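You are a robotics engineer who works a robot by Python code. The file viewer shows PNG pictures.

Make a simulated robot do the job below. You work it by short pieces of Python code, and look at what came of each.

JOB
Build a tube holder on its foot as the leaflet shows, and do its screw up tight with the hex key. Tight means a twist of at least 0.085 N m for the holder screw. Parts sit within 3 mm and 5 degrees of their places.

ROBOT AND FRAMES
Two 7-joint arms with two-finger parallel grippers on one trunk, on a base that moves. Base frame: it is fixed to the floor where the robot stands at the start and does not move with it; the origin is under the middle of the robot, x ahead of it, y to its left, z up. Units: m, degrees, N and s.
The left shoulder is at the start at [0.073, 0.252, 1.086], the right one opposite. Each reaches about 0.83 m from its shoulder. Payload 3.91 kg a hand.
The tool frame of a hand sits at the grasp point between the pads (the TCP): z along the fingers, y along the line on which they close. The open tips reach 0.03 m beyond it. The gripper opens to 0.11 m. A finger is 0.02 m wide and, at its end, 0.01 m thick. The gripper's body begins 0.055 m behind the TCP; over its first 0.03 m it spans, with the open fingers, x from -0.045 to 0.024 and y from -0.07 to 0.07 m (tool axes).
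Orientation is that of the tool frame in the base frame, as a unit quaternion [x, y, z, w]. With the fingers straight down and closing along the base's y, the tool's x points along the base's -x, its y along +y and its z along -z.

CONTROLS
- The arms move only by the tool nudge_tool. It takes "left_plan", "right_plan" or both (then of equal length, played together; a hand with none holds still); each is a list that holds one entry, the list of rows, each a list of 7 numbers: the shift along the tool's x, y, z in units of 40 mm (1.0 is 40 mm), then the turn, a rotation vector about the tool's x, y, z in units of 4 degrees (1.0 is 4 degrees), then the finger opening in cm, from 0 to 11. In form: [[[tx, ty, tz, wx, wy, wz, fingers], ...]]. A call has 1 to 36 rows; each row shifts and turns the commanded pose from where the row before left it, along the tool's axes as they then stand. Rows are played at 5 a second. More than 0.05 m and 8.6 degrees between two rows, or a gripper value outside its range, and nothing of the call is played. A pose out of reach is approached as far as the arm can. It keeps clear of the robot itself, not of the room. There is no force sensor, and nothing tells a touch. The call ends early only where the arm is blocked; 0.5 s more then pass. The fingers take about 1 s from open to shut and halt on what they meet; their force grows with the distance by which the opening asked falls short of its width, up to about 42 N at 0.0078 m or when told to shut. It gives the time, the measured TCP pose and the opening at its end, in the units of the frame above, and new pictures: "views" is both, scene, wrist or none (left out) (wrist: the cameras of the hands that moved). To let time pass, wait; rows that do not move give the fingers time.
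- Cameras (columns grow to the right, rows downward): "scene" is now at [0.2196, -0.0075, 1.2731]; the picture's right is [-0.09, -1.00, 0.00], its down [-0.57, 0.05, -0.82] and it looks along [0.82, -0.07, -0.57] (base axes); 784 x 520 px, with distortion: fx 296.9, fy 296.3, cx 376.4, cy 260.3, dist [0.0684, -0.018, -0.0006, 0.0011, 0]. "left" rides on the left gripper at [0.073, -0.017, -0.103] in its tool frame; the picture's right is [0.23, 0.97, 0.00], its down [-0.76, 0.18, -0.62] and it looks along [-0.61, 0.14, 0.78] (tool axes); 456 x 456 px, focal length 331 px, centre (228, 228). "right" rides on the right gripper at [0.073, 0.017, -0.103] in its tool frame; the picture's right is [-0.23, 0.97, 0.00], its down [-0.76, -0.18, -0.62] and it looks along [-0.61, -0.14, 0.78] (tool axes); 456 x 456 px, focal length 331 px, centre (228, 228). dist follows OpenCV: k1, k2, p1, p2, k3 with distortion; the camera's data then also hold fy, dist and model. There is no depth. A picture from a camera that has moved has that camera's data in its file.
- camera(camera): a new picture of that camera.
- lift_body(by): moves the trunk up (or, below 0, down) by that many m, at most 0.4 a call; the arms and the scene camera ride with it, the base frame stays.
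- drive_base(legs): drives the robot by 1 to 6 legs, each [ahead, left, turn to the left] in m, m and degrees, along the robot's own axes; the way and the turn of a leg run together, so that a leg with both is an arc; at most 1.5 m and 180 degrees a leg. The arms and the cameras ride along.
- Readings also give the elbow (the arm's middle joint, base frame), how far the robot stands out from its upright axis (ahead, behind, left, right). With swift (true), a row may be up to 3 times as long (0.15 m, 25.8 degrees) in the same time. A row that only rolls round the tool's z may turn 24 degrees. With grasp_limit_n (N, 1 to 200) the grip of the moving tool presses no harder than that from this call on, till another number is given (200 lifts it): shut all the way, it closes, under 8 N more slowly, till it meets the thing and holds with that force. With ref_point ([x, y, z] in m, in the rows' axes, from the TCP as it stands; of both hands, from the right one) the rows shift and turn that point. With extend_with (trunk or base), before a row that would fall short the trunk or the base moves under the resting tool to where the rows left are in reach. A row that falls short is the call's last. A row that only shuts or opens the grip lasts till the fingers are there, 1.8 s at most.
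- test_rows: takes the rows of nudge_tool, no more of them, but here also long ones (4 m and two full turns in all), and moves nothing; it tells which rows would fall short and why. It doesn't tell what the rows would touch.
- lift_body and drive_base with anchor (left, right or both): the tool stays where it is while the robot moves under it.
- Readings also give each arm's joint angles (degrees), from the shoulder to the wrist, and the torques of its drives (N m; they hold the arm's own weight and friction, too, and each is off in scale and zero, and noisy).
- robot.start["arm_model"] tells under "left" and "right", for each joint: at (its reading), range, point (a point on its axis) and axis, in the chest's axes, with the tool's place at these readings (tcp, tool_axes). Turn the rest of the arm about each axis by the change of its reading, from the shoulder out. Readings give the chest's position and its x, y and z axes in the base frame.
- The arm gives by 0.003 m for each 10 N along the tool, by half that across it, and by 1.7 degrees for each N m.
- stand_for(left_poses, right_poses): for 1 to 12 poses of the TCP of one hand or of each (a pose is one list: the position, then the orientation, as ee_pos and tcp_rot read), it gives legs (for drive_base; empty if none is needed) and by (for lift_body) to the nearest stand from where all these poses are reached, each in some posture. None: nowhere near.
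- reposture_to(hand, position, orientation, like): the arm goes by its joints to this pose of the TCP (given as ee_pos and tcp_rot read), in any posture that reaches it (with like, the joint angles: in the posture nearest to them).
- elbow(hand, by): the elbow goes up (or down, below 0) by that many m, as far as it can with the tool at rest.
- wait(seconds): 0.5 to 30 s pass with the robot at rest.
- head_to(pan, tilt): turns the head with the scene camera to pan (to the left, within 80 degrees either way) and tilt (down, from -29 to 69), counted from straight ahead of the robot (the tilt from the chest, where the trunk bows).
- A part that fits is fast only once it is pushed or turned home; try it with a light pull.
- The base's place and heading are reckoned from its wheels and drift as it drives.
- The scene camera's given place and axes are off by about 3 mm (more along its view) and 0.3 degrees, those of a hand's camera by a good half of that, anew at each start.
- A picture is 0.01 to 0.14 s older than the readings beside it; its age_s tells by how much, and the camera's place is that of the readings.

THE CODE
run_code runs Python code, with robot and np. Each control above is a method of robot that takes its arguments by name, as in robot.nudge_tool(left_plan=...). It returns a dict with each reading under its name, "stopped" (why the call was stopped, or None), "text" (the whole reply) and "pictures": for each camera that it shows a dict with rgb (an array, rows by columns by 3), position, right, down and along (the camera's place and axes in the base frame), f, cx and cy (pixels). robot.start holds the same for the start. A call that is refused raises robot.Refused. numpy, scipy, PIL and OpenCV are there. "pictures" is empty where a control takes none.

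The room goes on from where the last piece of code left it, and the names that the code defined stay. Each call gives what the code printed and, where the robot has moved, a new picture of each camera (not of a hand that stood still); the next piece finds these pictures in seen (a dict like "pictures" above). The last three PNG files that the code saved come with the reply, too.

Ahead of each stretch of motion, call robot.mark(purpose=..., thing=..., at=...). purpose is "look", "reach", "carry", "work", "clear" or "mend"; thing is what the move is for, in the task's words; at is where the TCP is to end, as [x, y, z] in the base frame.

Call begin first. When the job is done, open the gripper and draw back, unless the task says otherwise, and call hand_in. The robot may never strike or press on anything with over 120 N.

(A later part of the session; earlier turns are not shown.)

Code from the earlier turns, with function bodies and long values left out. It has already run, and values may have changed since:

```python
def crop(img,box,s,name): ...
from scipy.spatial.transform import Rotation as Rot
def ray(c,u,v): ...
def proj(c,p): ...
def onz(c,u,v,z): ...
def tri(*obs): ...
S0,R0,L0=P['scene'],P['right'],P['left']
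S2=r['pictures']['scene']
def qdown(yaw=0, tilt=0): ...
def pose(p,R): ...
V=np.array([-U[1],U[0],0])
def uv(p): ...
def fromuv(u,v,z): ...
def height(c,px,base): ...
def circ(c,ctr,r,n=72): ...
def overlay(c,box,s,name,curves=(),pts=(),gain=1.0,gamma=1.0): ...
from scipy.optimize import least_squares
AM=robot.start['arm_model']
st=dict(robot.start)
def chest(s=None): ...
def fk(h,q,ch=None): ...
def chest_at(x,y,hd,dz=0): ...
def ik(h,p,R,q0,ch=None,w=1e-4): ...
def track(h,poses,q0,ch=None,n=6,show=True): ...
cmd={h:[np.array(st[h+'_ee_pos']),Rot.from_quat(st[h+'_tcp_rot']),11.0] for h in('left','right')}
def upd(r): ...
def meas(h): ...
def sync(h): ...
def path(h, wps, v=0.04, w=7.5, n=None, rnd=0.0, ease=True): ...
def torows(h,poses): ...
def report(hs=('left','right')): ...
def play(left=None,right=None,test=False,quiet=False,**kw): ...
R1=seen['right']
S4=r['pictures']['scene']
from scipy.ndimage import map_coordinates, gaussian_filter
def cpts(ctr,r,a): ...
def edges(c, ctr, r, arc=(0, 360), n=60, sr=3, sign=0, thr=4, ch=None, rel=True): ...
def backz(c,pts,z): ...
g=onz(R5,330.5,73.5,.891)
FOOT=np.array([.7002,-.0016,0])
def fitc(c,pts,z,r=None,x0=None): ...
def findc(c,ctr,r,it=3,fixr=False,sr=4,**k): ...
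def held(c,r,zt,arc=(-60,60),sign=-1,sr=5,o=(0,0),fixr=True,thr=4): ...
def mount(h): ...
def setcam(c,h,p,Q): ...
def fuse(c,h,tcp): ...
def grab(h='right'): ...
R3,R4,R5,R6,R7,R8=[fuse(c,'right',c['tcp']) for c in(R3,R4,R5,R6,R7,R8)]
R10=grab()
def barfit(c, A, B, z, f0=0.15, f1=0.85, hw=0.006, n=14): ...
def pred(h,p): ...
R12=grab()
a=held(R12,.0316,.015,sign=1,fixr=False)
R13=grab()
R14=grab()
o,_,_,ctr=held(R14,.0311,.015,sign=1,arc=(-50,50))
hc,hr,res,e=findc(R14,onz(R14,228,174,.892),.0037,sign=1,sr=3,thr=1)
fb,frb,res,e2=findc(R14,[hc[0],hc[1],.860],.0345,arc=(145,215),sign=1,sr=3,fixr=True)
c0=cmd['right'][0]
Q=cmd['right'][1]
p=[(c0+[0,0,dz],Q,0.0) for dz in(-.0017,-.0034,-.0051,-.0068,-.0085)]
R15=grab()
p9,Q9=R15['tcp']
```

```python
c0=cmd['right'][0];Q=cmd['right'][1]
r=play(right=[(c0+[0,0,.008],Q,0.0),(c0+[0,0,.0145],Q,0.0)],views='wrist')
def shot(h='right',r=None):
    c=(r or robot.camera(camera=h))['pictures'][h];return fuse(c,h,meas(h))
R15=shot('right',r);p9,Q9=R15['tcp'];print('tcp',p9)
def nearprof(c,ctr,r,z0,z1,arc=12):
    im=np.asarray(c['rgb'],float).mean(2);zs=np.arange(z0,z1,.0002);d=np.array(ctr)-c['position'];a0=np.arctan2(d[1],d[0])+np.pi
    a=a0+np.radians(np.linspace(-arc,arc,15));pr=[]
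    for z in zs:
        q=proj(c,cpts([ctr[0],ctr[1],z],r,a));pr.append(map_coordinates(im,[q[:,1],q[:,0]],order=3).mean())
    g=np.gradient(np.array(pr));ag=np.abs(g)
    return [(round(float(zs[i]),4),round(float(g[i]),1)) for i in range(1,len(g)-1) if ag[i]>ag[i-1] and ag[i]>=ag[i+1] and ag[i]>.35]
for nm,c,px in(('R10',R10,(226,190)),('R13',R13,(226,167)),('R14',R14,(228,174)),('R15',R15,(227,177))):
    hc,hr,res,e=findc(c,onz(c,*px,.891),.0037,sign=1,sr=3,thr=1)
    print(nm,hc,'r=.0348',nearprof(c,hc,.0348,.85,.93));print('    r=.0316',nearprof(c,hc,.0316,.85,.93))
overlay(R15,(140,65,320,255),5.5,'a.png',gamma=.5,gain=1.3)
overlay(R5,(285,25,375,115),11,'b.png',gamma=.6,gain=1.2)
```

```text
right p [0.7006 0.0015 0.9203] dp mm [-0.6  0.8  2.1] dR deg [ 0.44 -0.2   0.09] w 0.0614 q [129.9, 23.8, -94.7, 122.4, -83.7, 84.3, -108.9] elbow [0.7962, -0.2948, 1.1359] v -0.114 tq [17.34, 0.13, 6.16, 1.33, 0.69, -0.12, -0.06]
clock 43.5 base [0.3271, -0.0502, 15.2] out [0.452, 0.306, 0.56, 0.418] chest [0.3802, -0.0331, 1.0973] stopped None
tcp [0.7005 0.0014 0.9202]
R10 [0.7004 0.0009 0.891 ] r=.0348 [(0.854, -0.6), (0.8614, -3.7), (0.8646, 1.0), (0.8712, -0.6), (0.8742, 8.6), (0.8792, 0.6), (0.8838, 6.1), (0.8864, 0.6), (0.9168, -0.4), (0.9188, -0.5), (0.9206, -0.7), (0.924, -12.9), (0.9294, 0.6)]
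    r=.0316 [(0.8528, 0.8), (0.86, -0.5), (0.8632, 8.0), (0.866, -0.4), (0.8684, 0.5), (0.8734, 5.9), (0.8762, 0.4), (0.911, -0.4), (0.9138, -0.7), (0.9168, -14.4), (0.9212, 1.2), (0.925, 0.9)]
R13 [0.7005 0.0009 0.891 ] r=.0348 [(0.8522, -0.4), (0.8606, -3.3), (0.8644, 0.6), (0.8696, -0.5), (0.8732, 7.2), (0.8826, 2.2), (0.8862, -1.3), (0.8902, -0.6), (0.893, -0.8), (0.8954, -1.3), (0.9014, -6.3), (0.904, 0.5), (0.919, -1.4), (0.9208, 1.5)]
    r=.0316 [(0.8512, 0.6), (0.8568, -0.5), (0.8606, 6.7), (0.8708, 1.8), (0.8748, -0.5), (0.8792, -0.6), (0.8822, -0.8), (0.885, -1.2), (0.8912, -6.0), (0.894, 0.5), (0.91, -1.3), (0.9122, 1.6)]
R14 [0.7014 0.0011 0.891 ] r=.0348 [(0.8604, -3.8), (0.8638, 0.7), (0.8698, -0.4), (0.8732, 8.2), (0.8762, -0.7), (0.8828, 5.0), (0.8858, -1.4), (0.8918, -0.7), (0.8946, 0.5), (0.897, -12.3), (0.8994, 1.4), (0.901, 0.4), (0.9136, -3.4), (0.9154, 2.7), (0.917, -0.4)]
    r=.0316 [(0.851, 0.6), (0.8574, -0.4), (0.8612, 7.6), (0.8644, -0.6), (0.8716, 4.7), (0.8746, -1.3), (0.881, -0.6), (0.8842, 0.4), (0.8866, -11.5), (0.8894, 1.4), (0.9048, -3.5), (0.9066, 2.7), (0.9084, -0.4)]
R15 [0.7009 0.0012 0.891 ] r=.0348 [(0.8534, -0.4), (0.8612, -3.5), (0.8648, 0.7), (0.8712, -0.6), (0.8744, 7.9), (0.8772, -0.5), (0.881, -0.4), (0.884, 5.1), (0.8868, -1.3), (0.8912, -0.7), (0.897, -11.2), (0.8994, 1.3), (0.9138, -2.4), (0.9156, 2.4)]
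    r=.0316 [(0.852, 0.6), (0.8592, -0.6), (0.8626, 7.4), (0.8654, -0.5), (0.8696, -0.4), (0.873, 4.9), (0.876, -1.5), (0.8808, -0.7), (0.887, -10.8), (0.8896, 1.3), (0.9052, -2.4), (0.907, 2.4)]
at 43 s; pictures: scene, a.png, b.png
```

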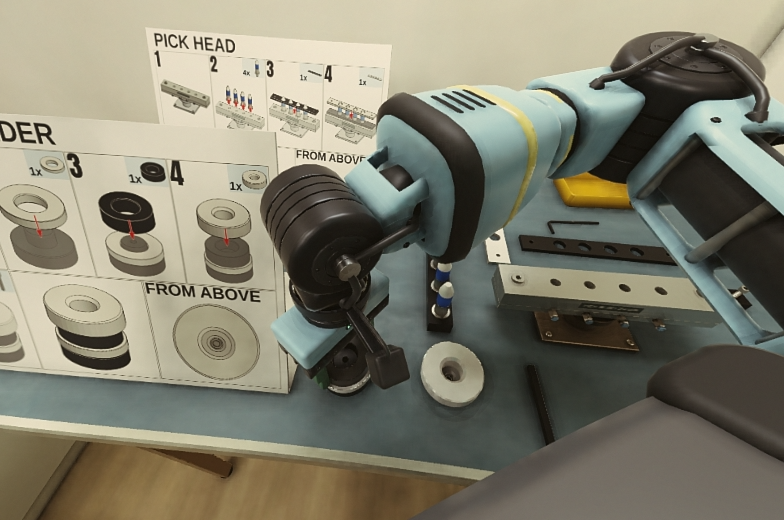

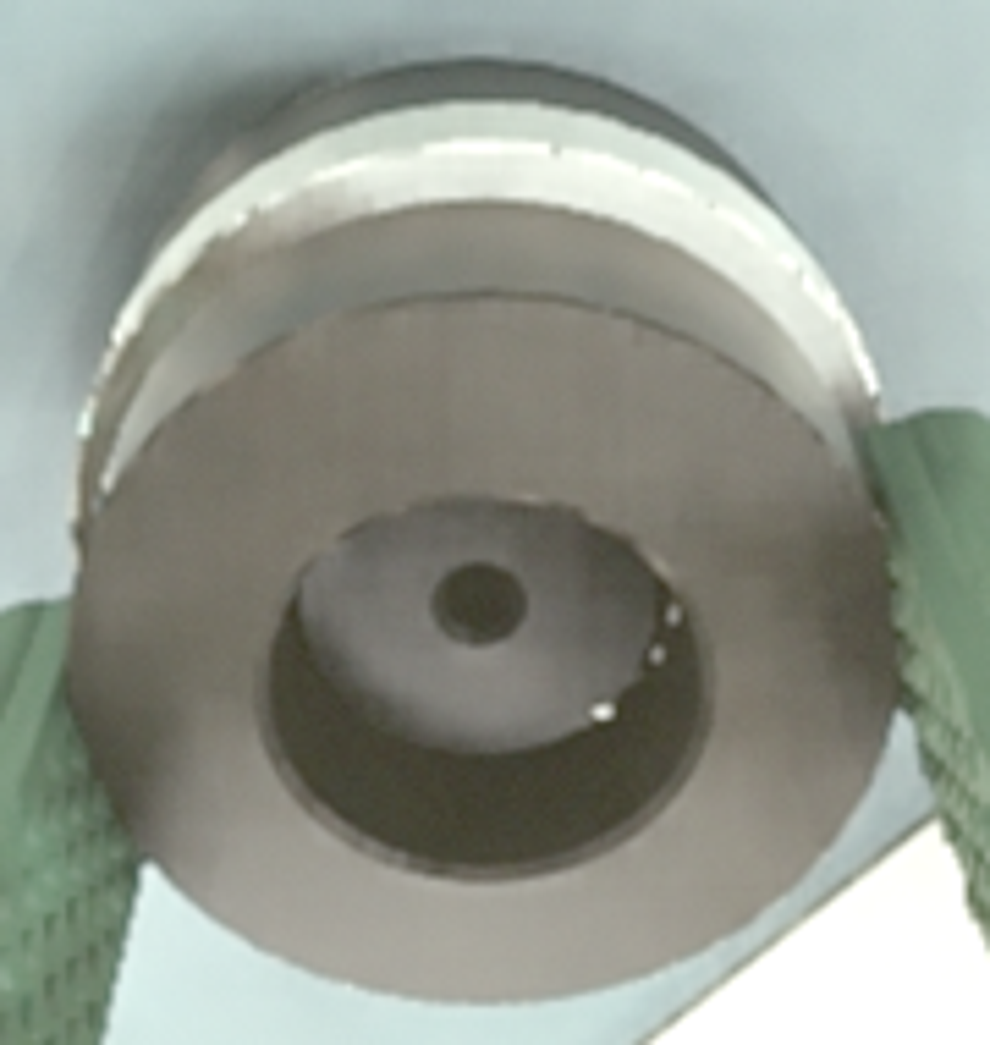

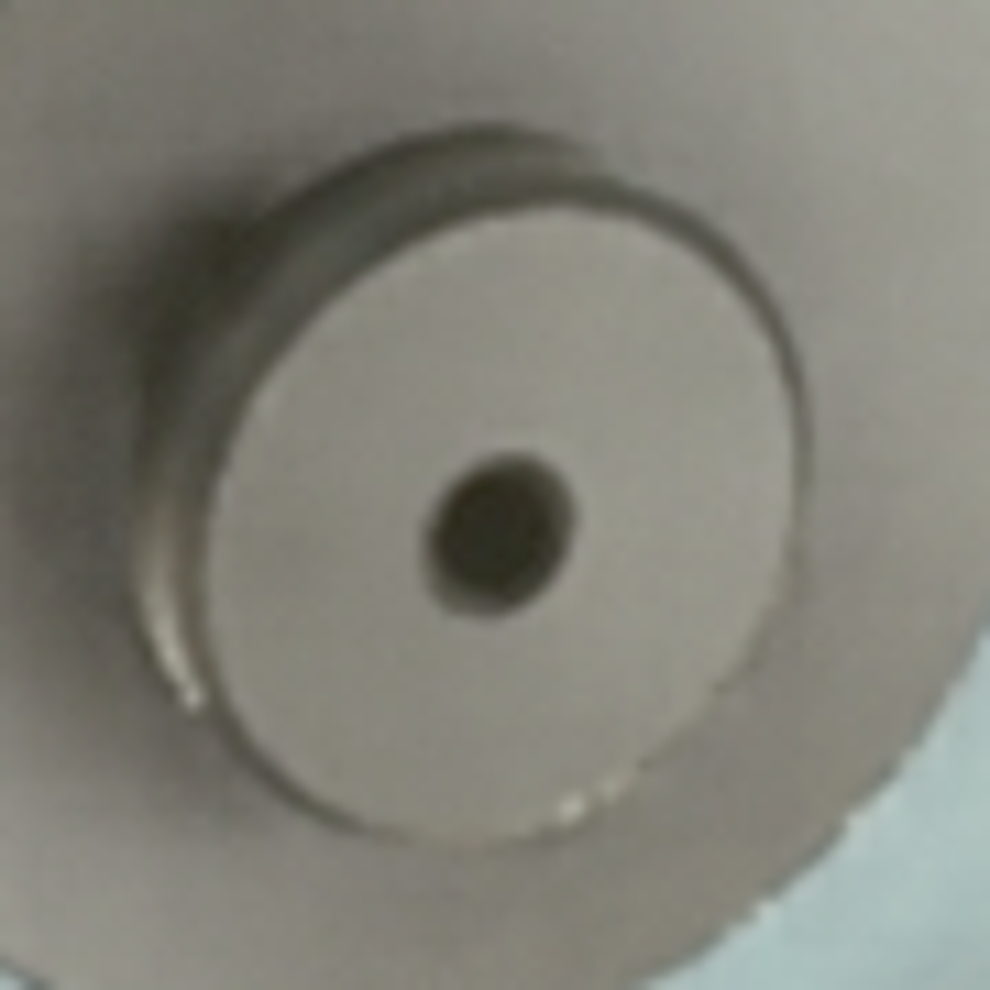

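```python
def swivels(h,p,R,ch,q0,zs):
    lo,hi=np.array(AM[h]['range']).T;out=[]
    q=np.clip(q0,lo+2.01,hi-2.01)
    for dz in zs:
        def f(q):
            a,B,pts=fk(h,q,ch);return np.r_[(a-p),(B*R.inv()).as_rotvec()*.2,.3*(pts[3][2]-pts[1][2]-dz)]
        s=least_squares(f,q,bounds=(lo+2,hi-2));q=s.x;el=fk(h,q,ch)[2][3]
        out.append('dz%.2f v%.2f e%.3f'%(el[2]-fk(h,q,ch)[2][1][2],el@V,np.linalg.norm(s.fun[:6])))
    return out,np.round(q)
T={'cap':([.671,-.128,.905],qdown(30)),'screw':([.762,-.543,.92],qdown(-20)),'farkey':([.946,-.45,.89],qdown(-100)),'nearkey':([.592,-.52,.89],qdown(-74))}
for stand in((.26,-.03,10,0),(.27,-.02,10,.12),(.22,.05,0,0),(.22,.05,0,.12)):
    ch=chest_at(*stand);print(stand)
    for k,(p_,R_) in T.items():
        print('  ',k,*swivels('right',np.array(p_),R_,ch,np.array([125,50,-90,90,-88,88,-110.]),(0,.06,.12,.18,.24)))
A,B,C=[onz(R1,*x,.8625) for x in((35.5,168),(1,190),(8,218))]
print(barfit(R1,A,B,.8625,hw=.008))
A,B=[onz(R0,*x,.8625) for x in((39,228),(1,249.5))];print(barfit(R0,A,B,.8625,hw=.008))
for c,pp in((S2,((683.1,131),(734,116.2))),(S0,((617.7,321),(652.5,308.7))),(S0,((528,226.3),(496,225.3))),(S4,((599,222.5),(551,221.5)))):
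    A,B=[onz(c,*x,.8625) for x in pp];print(np.linalg.norm(A-B))
```

```text
(0.26, -0.03, 10, 0)
   cap ['dz-0.00 v-0.28 e0.000', 'dz0.06 v-0.28 e0.000', 'dz0.12 v-0.26 e0.000', 'dz0.18 v-0.23 e0.000', 'dz0.21 v-0.21 e0.002'] [ 168.   26. -142.  130.  -67.   47. -125.]
   screw ['dz0.00 v-0.48 e0.000', 'dz0.06 v-0.47 e0.000', 'dz0.12 v-0.45 e0.000', 'dz0.18 v-0.40 e0.000', 'dz0.21 v-0.35 e0.003'] [  11.  138.  -28.   97.  -34.   47. -170.]
   farkey ['dz-0.00 v-0.32 e0.000', 'dz0.06 v-0.31 e0.000', 'dz0.08 v-0.30 e0.003', 'dz0.08 v-0.30 e0.007', 'dz0.08 v-0.31 e0.010'] [ 147.   48. -145.   59.  -57.   70.  -72.]
   nearkey ['dz-0.00 v-0.51 e0.000', 'dz0.06 v-0.50 e0.000', 'dz0.12 v-0.49 e0.000', 'dz0.18 v-0.46 e0.000', 'dz0.24 v-0.39 e0.000'] [  37.  140.  -55.  129.  -56.   34. -106.]
(0.27, -0.02, 10, 0.12)
   cap ['dz-0.00 v-0.26 e0.000', 'dz0.06 v-0.22 e0.000', 'dz0.12 v-0.18 e0.000', 'dz0.12 v-0.17 e0.006', 'dz0.13 v-0.17 e0.011'] [ 150.   24. -145.  129.  -94.   43. -106.]
   screw ['dz-0.00 v-0.46 e0.000', 'dz0.06 v-0.44 e0.000', 'dz0.12 v-0.40 e0.000', 'dz0.15 v-0.35 e0.004', 'dz0.16 v-0.34 e0.010'] [  -6.  133.  -25.   97.  -34.   31. -170.]
   farkey ['dz-0.00 v-0.29 e0.000', 'dz0.02 v-0.28 e0.004', 'dz0.02 v-0.29 e0.009', 'dz0.03 v-0.29 e0.013', 'dz0.03 v-0.29 e0.016'] [ 134.   49. -145.   60.  -57.   56.  -73.]
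   nearkey ['dz0.00 v-0.50 e0.000', 'dz0.06 v-0.49 e0.000', 'dz0.12 v-0.46 e0.000', 'dz0.18 v-0.35 e0.000', 'dz0.18 v-0.34 e0.005'] [   0.  136.  -50.  124.    0.    4. -158.]
(0.22, 0.05, 0, 0)
   cap ['dz-0.00 v-0.28 e0.000', 'dz0.06 v-0.28 e0.000', 'dz0.12 v-0.26 e0.000', 'dz0.18 v-0.22 e0.000', 'dz0.20 v-0.20 e0.003'] [ 166.   24. -145.  118.  -60.   49. -149.]
   screw ['dz0.00 v-0.38 e0.000', 'dz0.06 v-0.37 e0.000', 'dz0.08 v-0.36 e0.001', 'dz0.08 v-0.36 e0.004', 'dz0.09 v-0.36 e0.006'] [ 155.   58. -145.   63.  -64.   77. -166.]
   farkey ['dz-0.00 v-0.18 e0.039', 'dz0.01 v-0.19 e0.039', 'dz0.02 v-0.20 e0.041', 'dz0.04 v-0.21 e0.044', 'dz0.04 v-0.22 e0.047'] [ 134.   30. -145.   31.  -44.   69.  -89.]
   nearkey ['dz-0.00 v-0.46 e0.000', 'dz0.06 v-0.45 e0.000', 'dz0.12 v-0.43 e0.000', 'dz0.18 v-0.39 e0.000', 'dz0.23 v-0.30 e0.001'] [   6.  145.  -35.  106.  -19.   35. -137.]
(0.22, 0.05, 0, 0.12)
   cap ['dz-0.00 v-0.26 e0.000', 'dz0.06 v-0.23 e0.000', 'dz0.11 v-0.19 e0.000', 'dz0.12 v-0.18 e0.005', 'dz0.12 v-0.18 e0.009'] [ 148.   23. -145.  115.  -80.   43. -135.]
   screw ['dz-0.00 v-0.37 e0.000', 'dz0.04 v-0.35 e0.002', 'dz0.04 v-0.36 e0.005', 'dz0.04 v-0.36 e0.008', 'dz0.04 v-0.36 e0.010'] [ 140.   58. -145.   64.  -62.   61. -166.]
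   farkey ['dz-0.05 v-0.19 e0.048', 'dz-0.04 v-0.20 e0.050', 'dz-0.03 v-0.20 e0.052', 'dz-0.02 v-0.21 e0.055', 'dz-0.01 v-0.22 e0.058'] [ 124.   30. -145.   33.  -43.   57.  -89.]
   nearkey ['dz-0.00 v-0.46 e0.000', 'dz0.06 v-0.44 e0.000', 'dz0.12 v-0.39 e0.000', 'dz0.15 v-0.30 e0.002', 'dz0.16 v-0.30 e0.007'] [ -15.  142.  -30.  103.    0.   19. -153.]
(np.float64(0.005066666666666667), array([ 0.5834, -0.4708,  0.8625]), array([ 0.599 , -0.5299,  0.8625]))
(np.float64(0.004266666666666668), array([ 0.5832, -0.4735,  0.8625]), array([ 0.6087, -0.5603,  0.8625]))
0.09437183155732025
0.089372999586273
0.0862537432381287
0.0875550849740682
at 43 s; pictures: none, as the robot has not moved
```

```python
c0=cmd['right'][0].copy();Q=cmd['right'][1]
robot.mark(purpose="clear",thing="black ring",at=[0.70,0.001,0.99])
r=play(right=[(c0+[0,0,.001],Q,7.7)],quiet=True);print(st['right_gripper_width'])
assert st['right_gripper_width']>.073
robot.mark(purpose="reach",thing="white cap",at=[0.665,-0.128,0.985])
p=path('right',[(c0+[0,0,.05],Q,7.7),([.803,-.105,1.0],qdown(40),9.4)],rnd=.5)
ev=pred('right',p);r=play(right=p,views='scene');S9=r['pictures']['scene']
def drive_to(x,y,hd):
    x0,y0,h0=st['robot x, y, heading'];dh=hd-h0
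    b=Rot.from_euler('z',-(h0+dh/2),degrees=True).apply([x-x0,y-y0,0])/np.sinc(np.radians(dh/2)/np.pi)
    keep={h:(cmd[h][0]-meas(h)[0]) for h in cmd}
    r=upd(robot.drive_base(legs=[[float(b[0]),float(b[1]),float(dh)]]))
    x1,y1,h1=st['robot x, y, heading'];Rz=Rot.from_euler('z',h1-h0,degrees=True)
    for h in cmd:
        cmd[h][0]=Rz.apply(cmd[h][0]-[x0,y0,0])+[x1,y1,0];cmd[h][1]=Rz*cmd[h][1]
    report();return r
r=drive_to(.22,.05,0)
```

```text
0.0767
right elbow v -0.233..-0.115 u 0.831..0.837 z min 1.145 err 0.0000 q end [ 136.   44.  -90.  116.  -75.   95. -133.]
right p [ 0.8037 -0.105   0.9982] dp mm [ 0.7  0.  -1.8] dR deg [-0.01  0.36 -0.01] w 0.0934 q [133.7, 44.2, -87.5, 115.6, -76.2, 96.3, -132.3] elbow [0.7636, -0.4083, 1.1484] v -0.232 tq [18.78, -1.3, 8.11, -0.83, 0.13, -0.13, -0.13]
clock 46.4 base [0.3271, -0.0502, 15.2] out [0.492, 0.306, 0.56, 0.527] chest [0.3805, -0.0332, 1.0973] stopped None
left p [0.6165 0.2816 1.1115] dp mm [-0.3 -1.6  0.3] dR deg [-0.12 -0.18  0.02] w 0.11 q [145.3, 50.8, -79.0, 116.6, -61.8, 108.5, -141.2] elbow [0.4978, 0.5437, 1.1908] v 0.639 tq [9.18, -1.83, 7.97, -3.7, -0.15, -0.05, -0.12]
right p [ 0.6688 -0.1246  0.9984] dp mm [-0.9 -1.3 -1.6] dR deg [0.04 0.36 0.14] w 0.0934 q [133.7, 44.1, -87.5, 115.6, -76.2, 96.3, -132.2] elbow [0.5527, -0.4089, 1.1471] v -0.279 tq [18.79, -1.61, 8.1, -0.57, 0.22, -0.15, -0.05]
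clock 48.4 base [0.223, 0.0497, 0.6] out [0.492, 0.306, 0.56, 0.526] chest [0.2789, 0.0496, 1.0975] stopped None
at 48 s; pictures: scene, right, left
```

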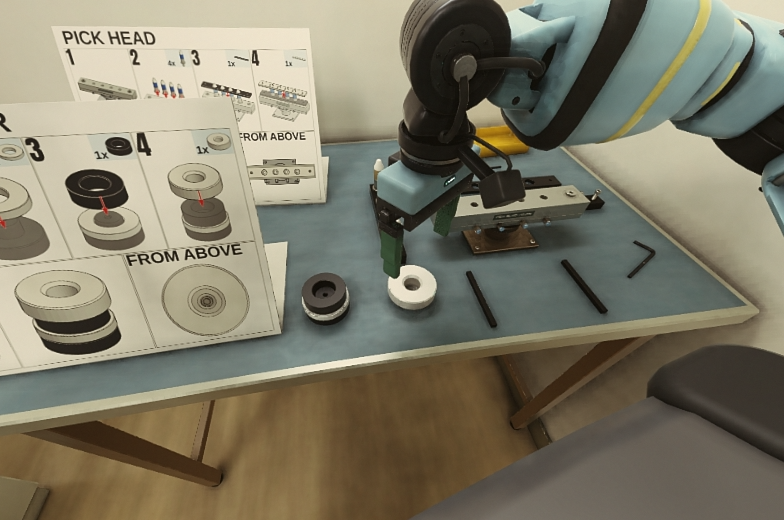

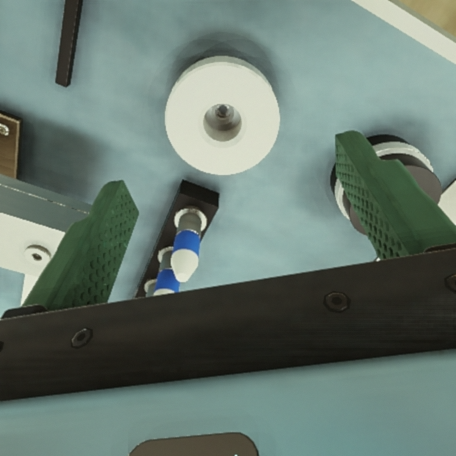

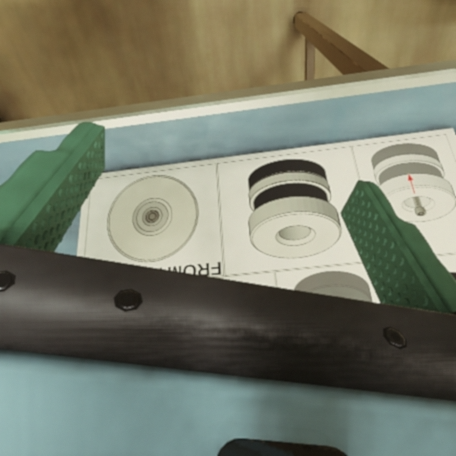

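```python
R16=grab();S10=seen['scene'];L3=grab('left')
cc,cr,res,e16=findc(R16,onz(R16,222,119,.892),.0375,arc=(-90,90),sign=-1,sr=5);print(cc,cr,res)
c8,r8,res,e8=findc(R8,onz(R8,54,199,.890)+[.002,0,0],.0375,arc=(-25,25),sign=-1,sr=8,fixr=True)
for z in(.886,.889,.892,.895):print(fitc(R16,e16,z))
overlay(R16,(155,45,290,185),7.5,'a.png',[circ(R16,cc,cr)],gamma=1.3)
overlay(S10,(290,255,450,335),8,'b.png',gamma=.6)
overlay(L3,(90,130,456,290),3.8,'c.png')
```

```text
[ 0.6755 -0.1275  0.892 ] 0.03691588472734136 0.07032887103939484
(array([ 0.6777, -0.1271,  0.886 ]), np.float64(0.0379733508262068), 0.07230993751748335)
(array([ 0.6766, -0.1273,  0.889 ]), np.float64(0.03744461784916428), 0.07131961730454106)
(array([ 0.6755, -0.1275,  0.892 ]), np.float64(0.03691588472678198), 0.07032887084672951)
(array([ 0.6744, -0.1277,  0.895 ]), np.float64(0.036387151449678176), 0.06933769128984052)
at 48 s; pictures: a.png, b.png, c.png
```

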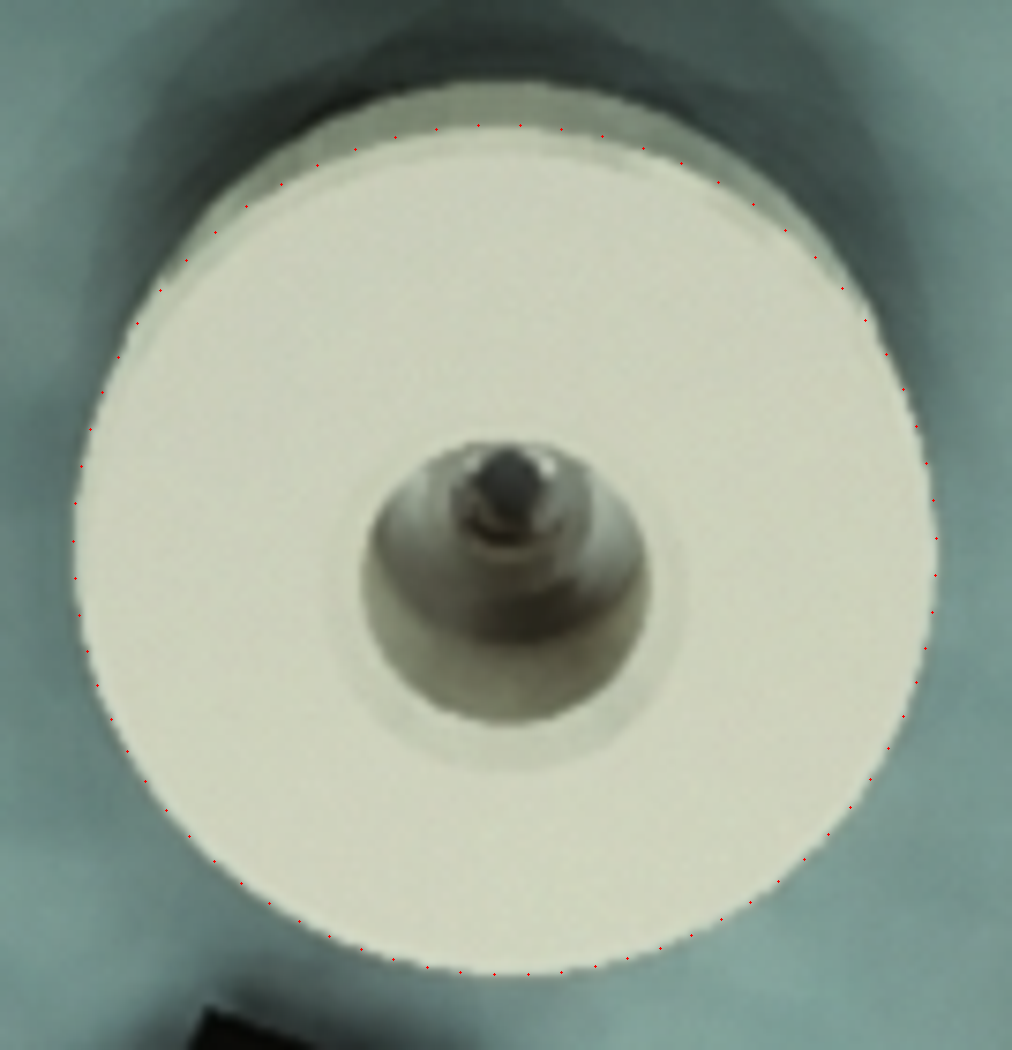

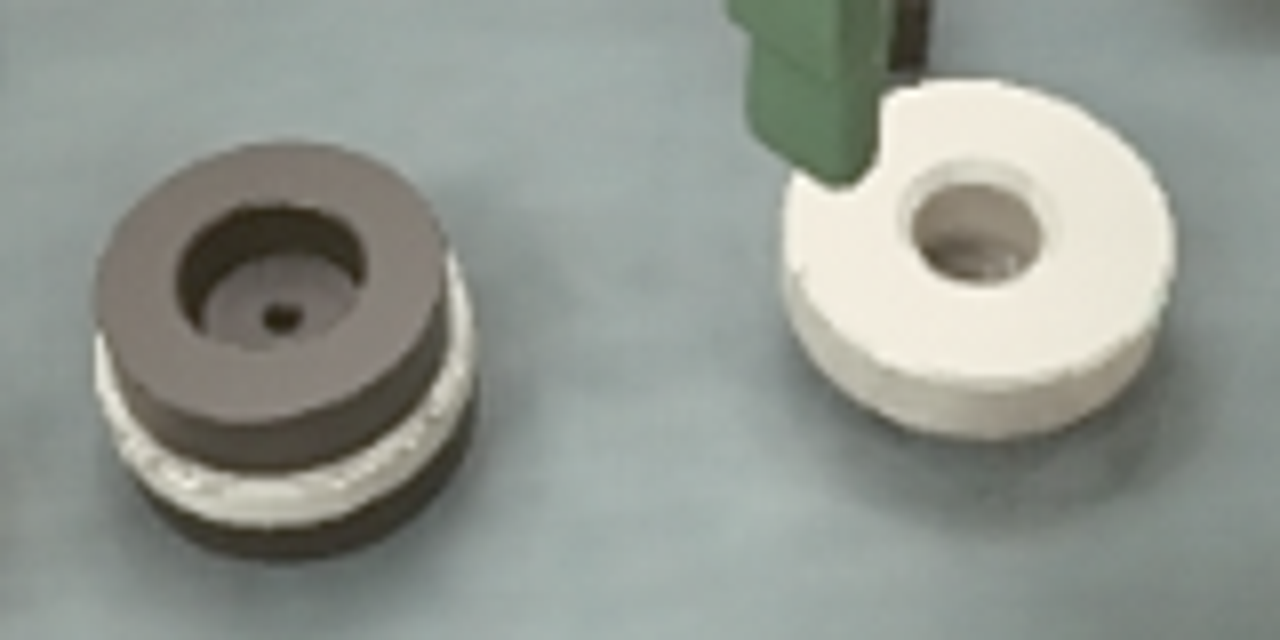

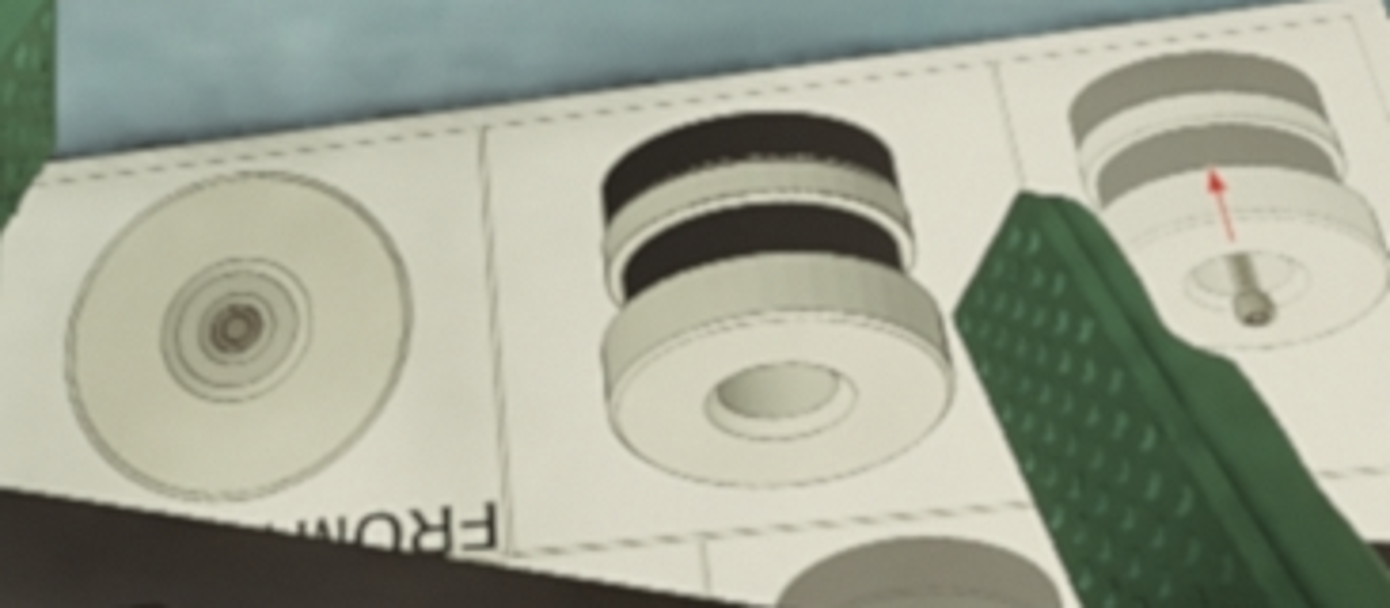

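```python
CAP=np.array([.6757,-.1275,0])
robot.mark(purpose="reach",thing="white cap",at=[0.6757,-0.1275,0.90])
Q=qdown(25)
p=path('right',[(CAP+[0.0005,0.0005,.95],Q,9.0),(CAP+[0.0005,0.0005,.90],Q,9.0)],v=.03,rnd=.4)
p+=[(p[-1][0],Q,9.0),(p[-1][0],Q,0.0)]
r=play(right=p)
```

```text
right p [ 0.6761 -0.1311  0.8988] dp mm [-0.1 -4.1 -1.2] dR deg [ 0.17  0.27 -0.04] w 0.073 q [124.2, 45.6, -93.9, 117.4, -88.2, 87.6, -132.5] elbow [0.5579, -0.4149, 1.0975] v -0.283 tq [18.93, -0.31, 8.38, 0.93, 0.23, -0.11, -0.12]
clock 50.8 base [0.2228, 0.0499, 0.5] out [0.499, 0.306, 0.56, 0.534] chest [0.2791, 0.0495, 1.0973] stopped None
at 51 s; pictures: scene, right
```

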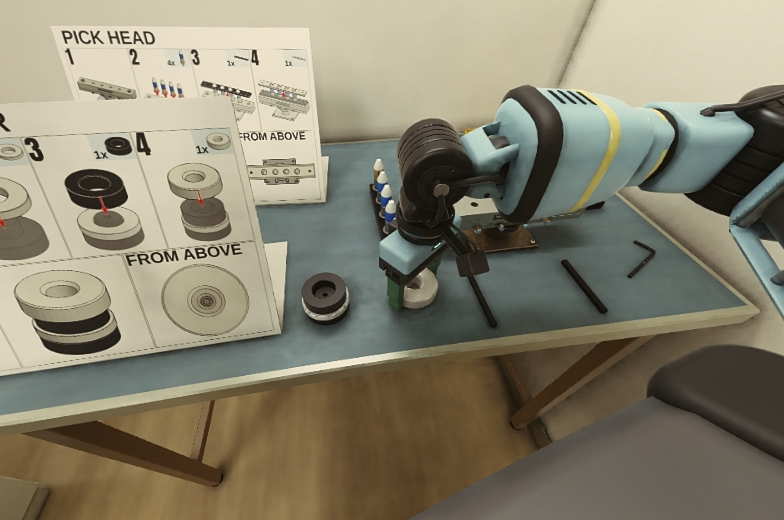

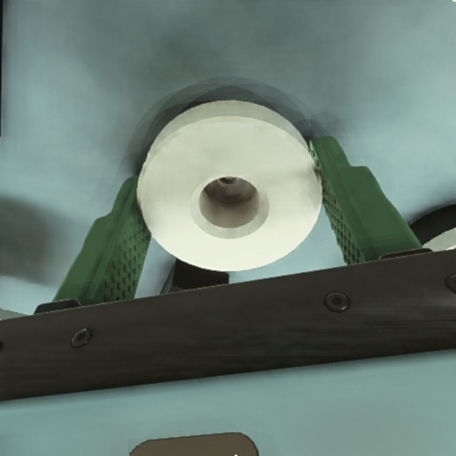

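```python
R17=grab()
for zt in(.005,.008,.011):print(held(R17,.037,zt,fixr=False,sr=7)[:3])
a=held(R17,.0372,.008,sr=7);off=a[0];print(a[:3])
print('near rims',nearprof(R17,a[3],.0375,.855,.91))
# stack in R16: white ring's rim and the foot's lower rim
g=FOOT+[.003,0.001,.86]
fb,_,res,e=findc(R16,g,.0345,arc=(165,215),sign=1,sr=8,fixr=True);print('foot bottom',fb,res,len(e))
fk2,_,res,e=findc(R16,[fb[0],fb[1],.905],.0313,arc=(-100,-30),sign=1,sr=5,fixr=True);print('black top',fk2,res,len(e))
hs=onz(S10,325,294.7,.891);print('scene',hs, 'scene cap',onz(S10,412.2,283.2,.892))
overlay(R16,(320,115,456,250),7.5,'a.png',[circ(R16,fb,.0345),circ(R16,[fb[0],fb[1],.905],.0313),circ(R16,[fb[0],fb[1],.885],.0348)],gamma=.7)
```

```text
(array([-0.0012,  0.0003,  0.005 ]), np.float64(0.03603616005278049), 0.06645701705557117)
(array([-0.0032, -0.0001,  0.008 ]), np.float64(0.03702645296051002), 0.06718953002361056)
Traceback (most recent call last):
  File "code47", line 3, in <module>
    for zt in(.005,.008,.011):print(held(R17,.037,zt,fixr=False,sr=7)[:3])
                                    ~~~~^^^^^^^^^^^^^^^^^^^^^^^^^^^^^
  File "code26", line 4, in held
    ctr,r_,res,e=findc(c,g,r,arc=arc,sign=sign,sr=sr,fixr=fixr,thr=thr);return Q_.inv().apply(ctr-p_),r_,res,ctr
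                 ~~~~~^^^^^^^^^^^^^^^^^^^^^^^^^^^^^^^^^^^^^^^^^^^^^^^^^
  File "code25", line 12, in findc
    e=edges(c,ctr,r,sr=sr if i==0 else min(sr,2),**k);ctr,r,res=fitc(c,e,ctr[2],r if fixr else None,x0=ctr)
                                                                ~~~~^^^^^^^^^^^^^^^^^^^^^^^^^^^^^^^^^^^^^^^
  File "code25", line 3, in fitc
    B=backz(c,pts,z)[:,:2]
      ~~~~~~~~~~~~~~^^^^^^
IndexError: too many indices for array: array is 1-dimensional, but 2 were indexed
at 51 s; pictures: none, as the robot has not moved
```

```python
p_,Q_=R17['tcp'];print(p_)
for c,nm in((R16,'R16'),(R17,'R17')):
    g=np.array([.676,-.1275,0]) if nm=='R16' else (p_+Q_.apply([-.002,0,0]))*[1,1,0]
    b,br_,res,e=findc(c,g+[0,0,.889],.012,arc=(-90,90),sign=1,sr=6,thr=2);print(nm,'bore',b,br_,res)
    for z in(.885,.887,.889,.891):print('   ',fitc(c,e,z)[:2])
    b2,br_,res,e=findc(c,g+[0,0,.874],.0375,arc=(130,230),sign=-1,sr=6,fixr=True,thr=2);print(nm,'near bottom',b2,res)
    print('   ',nearprof(c,b2,.0375,.86,.91))
print('tool',Q_.inv().apply(b-p_),Q_.inv().apply(b2-p_))
g=FOOT+[.003,0.001,.86]
fb,_,res,e=findc(R16,g,.0345,arc=(165,215),sign=1,sr=8,fixr=True);print('foot bottom',fb,res,len(e))
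hs=onz(S10,325,294.7,.891);print('scene',hs, 'scene cap',onz(S10,412.2,283.2,.892))
overlay(R16,(320,115,456,250),7.5,'a.png',[circ(R16,fb,.0345),circ(R16,[fb[0],fb[1],.905],.0313),circ(R16,[fb[0],fb[1],.885],.0348)],gamma=.7)
overlay(R17,(125,85,335,285),5,'b.png',[circ(R17,b,.012),circ(R17,b2,.0375)],gamma=1.3)
```

```text
[ 0.6752 -0.1312  0.8984]
R16 bore [ 0.676  -0.1274  0.889 ] 0.012499372096823214 0.06526320278375623
    (array([ 0.6774, -0.1271,  0.885 ]), np.float64(0.012734722910938027))
    (array([ 0.6767, -0.1273,  0.887 ]), np.float64(0.012617047408436123))
    (array([ 0.676 , -0.1274,  0.889 ]), np.float64(0.01249937209561957))
    (array([ 0.6752, -0.1275,  0.891 ]), np.float64(0.012381696972768873))
R16 near bottom [ 0.6765 -0.1273  0.874 ] 0.05808242834326807
    [(0.8738, 3.4), (0.8906, 2.6), (0.8996, 0.8)]
R17 bore [ 0.6774 -0.1301  0.889 ] 0.012598464195282953 0.029173451794089512
    (array([ 0.6801, -0.1295,  0.885 ]), np.float64(0.013045399148273233))
    (array([ 0.6787, -0.1298,  0.887 ]), np.float64(0.012821929846574348))
    (array([ 0.6774, -0.1301,  0.889 ]), np.float64(0.012598464199766363))
    (array([ 0.6761, -0.1304,  0.891 ]), np.float64(0.012375002390667848))
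R17 near bottom [ 0.6779 -0.1299  0.874 ] 0.03797471904524313
    [(0.8716, -0.9), (0.874, 8.8), (0.8762, -0.8), (0.8784, 0.6), (0.88, 0.4), (0.889, -0.4), (0.8908, 5.0), (0.8964, 1.6)]
tool [-0.0025  0.      0.0094] [-0.0031 -0.0001  0.0244]
Traceback (most recent call last):
  File "code48", line 11, in <module>
    fb,_,res,e=findc(R16,g,.0345,arc=(165,215),sign=1,sr=8,fixr=True);print('foot bottom',fb,res,len(e))
               ~~~~~^^^^^^^^^^^^^^^^^^^^^^^^^^^^^^^^^^^^^^^^^^^^^^^^^
  File "code25", line 13, in findc
    assert np.linalg.norm(ctr-c0)<.01,('fit ran off',ctr,c0)
           ^^^^^^^^^^^^^^^^^^^^^^^^^^
AssertionError: ('fit ran off', array([ 0.6876, -0.0024,  0.86  ]), array([0.703 , 0.0018, 0.86  ]))
at 51 s; pictures: none, as the robot has not moved
```

```python
off=np.array([-.0028,0,0])
hs=onz(S10,325,294.7,.891);sc_,_,_,_=findc(S10,onz(S10,412.2,284.5,.890),.0372,arc=(-30,90),sign=-1,sr=2,fixr=True)
print('scene foot',hs,'scene cap',sc_);g=hs+np.r_[np.array([.6762,-.1274])-sc_[:2],0];print(g)
e=edges(R16,[g[0],g[1],.861],.0345,arc=(150,215),sign=1,sr=4);fb=fitc(R16,e,.861,.0345,g)[0];print(fb,len(e))
overlay(R16,(320,115,456,250),7.5,'a.png',[circ(R16,[g[0],g[1],.861],.0345),circ(R16,[g[0],g[1],.905],.0313),circ(R16,[g[0],g[1],.885],.0348)],gamma=.7)
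```

```text
scene foot [0.6971 0.     0.891 ] scene cap [ 0.6715 -0.131   0.89  ]
[0.7018 0.0036 0.891 ]
[0.7024 0.0031 0.861 ] 31
at 51 s; pictures: a.png
```

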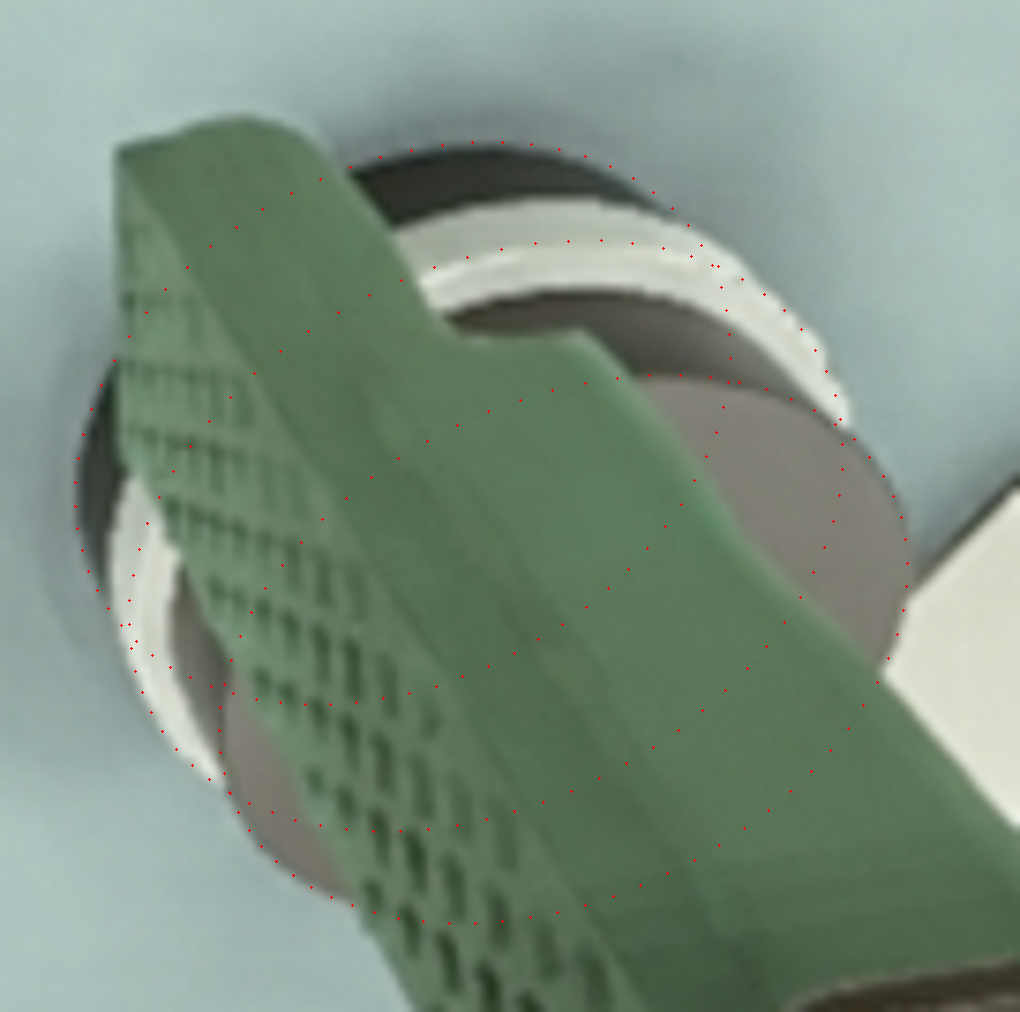

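```python
FOOT[:2]=[.7022,.0033]
Q2=qdown(25);tg=FOOT-Q2.apply(off)+[.0005,.002,.951]
robot.mark(purpose="carry",thing="white cap onto the black ring",at=[float(tg[0]),0.002,0.93])
c0=cmd['right'][0]
p=path('right',[(c0+[0,.002,.062],None),(tg+[0,-.003,.022],Q2),(tg,Q2)],v=.035,rnd=.5)
p+=[p[-1]]*2
ev=pred('right',p);r=play(right=p)
```

```text
right elbow v -0.280..-0.152 u 0.635..0.667 z min 1.109 err 0.0000 q end [ 129.   22.  -91.  101.  -82.   91. -125.]
right p [0.7009 0.0053 0.9476] dp mm [ 0.7  1.2 -3.4] dR deg [ 0.17  0.27 -0.04] w 0.073 q [129.1, 21.6, -90.9, 100.7, -81.8, 90.6, -125.1] elbow [0.6166, -0.293, 1.1301] v -0.152 tq [21.71, 0.65, 8.93, 0.51, 0.17, -0.2, -0.16]
clock 52.9 base [0.2228, 0.0499, 0.5] out [0.525, 0.307, 0.56, 0.404] chest [0.2798, 0.0497, 1.0955] stopped None
at 53 s; pictures: scene, right
```

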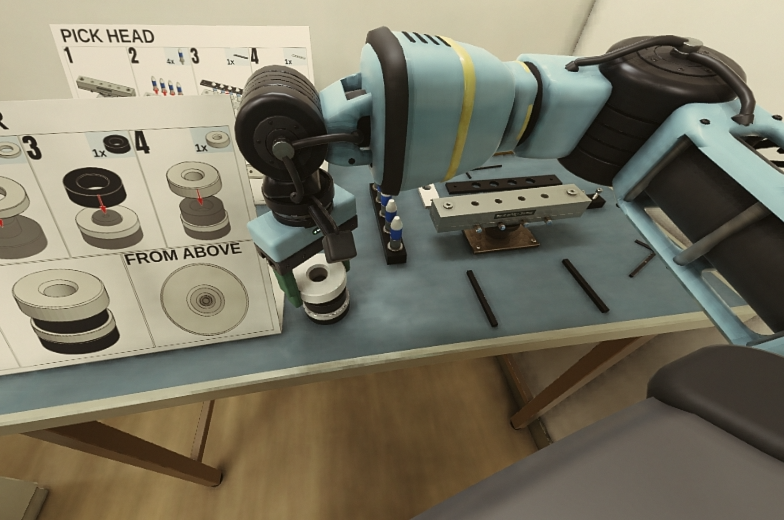

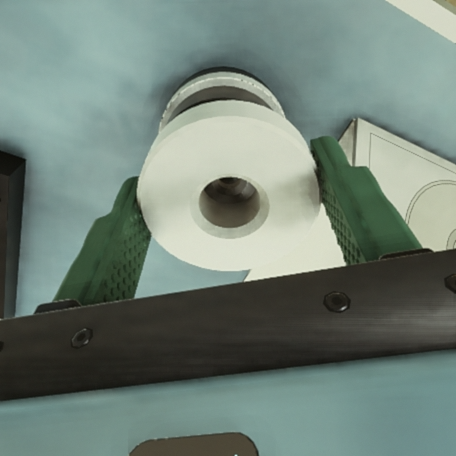

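```python
R18=grab();p_,Q_=R18['tcp']
b,br_,res,e=findc(R18,p_+Q_.apply([-.0025,0,.0094]),.0126,arc=(-90,90),sign=1,sr=3,thr=2);print('bore',b,br_,Q_.inv().apply(b-p_))
capc=p_+Q_.apply([-.0028,0,.038])
fb,_,res,e=findc(R18,FOOT+[0,0,.861],.0345,arc=(135,225),sign=1,sr=4,fixr=True);print('foot bottom',fb,res,len(e))
kb,_,res,e=findc(R18,FOOT+[0,0,.8865],.0316,arc=(130,230),sign=1,sr=3,fixr=True);print('black bottom',kb,res,len(e))
print('cap',capc,'cmd',cmd['right'][0],'tcp',p_)
overlay(R18,(140,55,310,150),7,'a.png',[circ(R18,fb,.0345),circ(R18,kb,.0316)],gamma=.8)
```

```text
bore [0.7027 0.0059 0.9386] 0.012633519642168535 [-0.0024  0.0001  0.0094]
foot bottom [0.7028 0.0026 0.861 ] 0.04781909221099334 60
black bottom [0.7027 0.003  0.8865] 0.04054588617868546 60
cap [0.7029 0.006  0.91  ] cmd [0.7002 0.0041 0.951 ] tcp [0.7005 0.0048 0.948 ]
at 53 s; pictures: a.png
```

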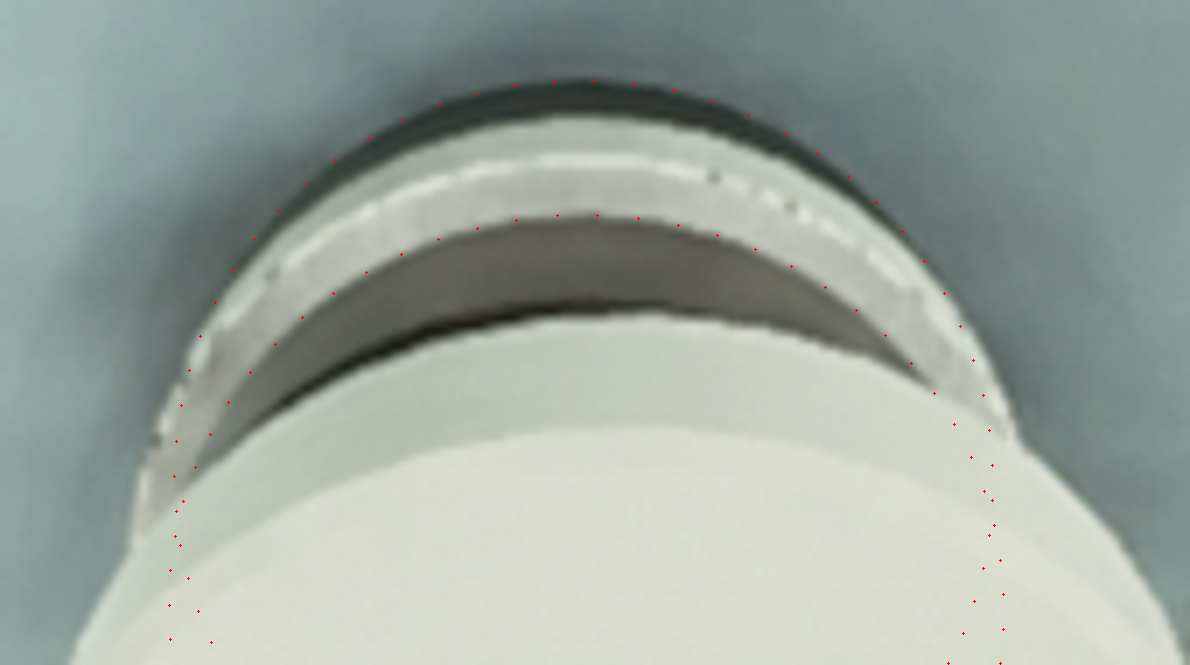

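```python
c0=cmd['right'][0]+[-.0001,-.0029,0];Q=cmd['right'][1]
p=[(c0+[0,0,dz],Q,0.0) for dz in(0,-.001,-.005,-.010,-.015,-.019,-.021)]
r=play(right=p)
```

```text
right p [ 0.6995 -0.0017  0.9325] dp mm [-0.6 -2.9  2.5] dR deg [ 0.2   0.16 -0.04] w 0.073 q [127.5, 22.6, -91.7, 101.9, -83.6, 89.5, -125.1] elbow [0.6155, -0.2985, 1.1226] v -0.157 tq [18.41, -0.36, 6.49, 0.7, 0.2, -0.37, -0.11]
clock 54.6 base [0.2228, 0.0499, 0.5] out [0.524, 0.307, 0.56, 0.41] chest [0.2794, 0.0496, 1.0956] stopped None
at 55 s; pictures: scene, right
```

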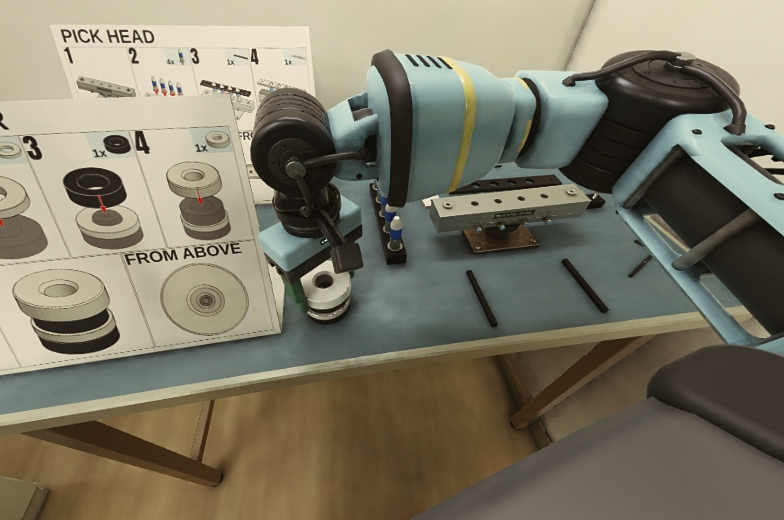

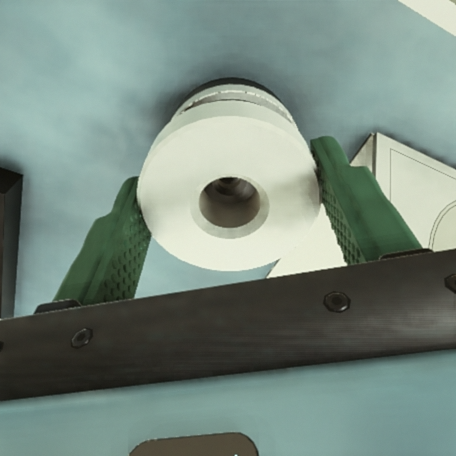

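```python
R19=grab();p_,Q_=R19['tcp']
b,br_,res,e=findc(R19,p_+Q_.apply([-.0025,0,.0094]),.0126,arc=(-90,90),sign=1,sr=3,thr=2);print('bore',b,br_,Q_.inv().apply(b-p_))
fb,_,res,e=findc(R19,[.702,.001,.861],.0345,arc=(140,220),sign=1,sr=4,fixr=True);print('foot bottom',fb,res,len(e))
print(nearprof(R19,fb,.0348,.85,.93));print(nearprof(R19,fb,.0316,.85,.93));print(nearprof(R19,fb,.0375,.85,.94))
overlay(R19,(140,60,320,250),5.5,'a.png',[circ(R19,fb,.0345)],gamma=.8)
overlay(seen['scene'],(290,255,370,335),12,'b.png',gamma=.7)
print(p_)
```

```text
bore [ 0.7015 -0.0002  0.9228] 0.012647229810596995 [-0.0024  0.0001  0.0094]
foot bottom [0.7023 0.0012 0.861 ] 0.04628691411384667 60
[(0.8622, -3.6), (0.8658, 0.7), (0.8706, -0.5), (0.8742, 8.7), (0.8774, -0.6), (0.8836, 3.2), (0.8866, -3.5), (0.8934, 0.7), (0.8954, -7.5), (0.8976, 9.6), (0.9, -0.9), (0.9154, 3.3)]
[(0.853, 0.7), (0.858, -0.5), (0.862, 8.0), (0.8656, -0.5), (0.8722, 3.4), (0.8754, -3.6), (0.8782, 0.4), (0.8826, 0.8), (0.885, -7.8), (0.8872, 9.4), (0.8898, -0.9), (0.9064, 3.1)]
[(0.8734, -3.9), (0.8768, 0.7), (0.881, -0.5), (0.8846, 9.2), (0.8876, -0.5), (0.8932, 3.3), (0.8962, -3.7), (0.9, -0.4), (0.9024, 0.7), (0.9044, -7.3), (0.9064, 9.5), (0.9086, -0.9), (0.923, 3.4)]
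[ 0.6994 -0.0014  0.9322]
at 55 s; pictures: a.png, b.png
```

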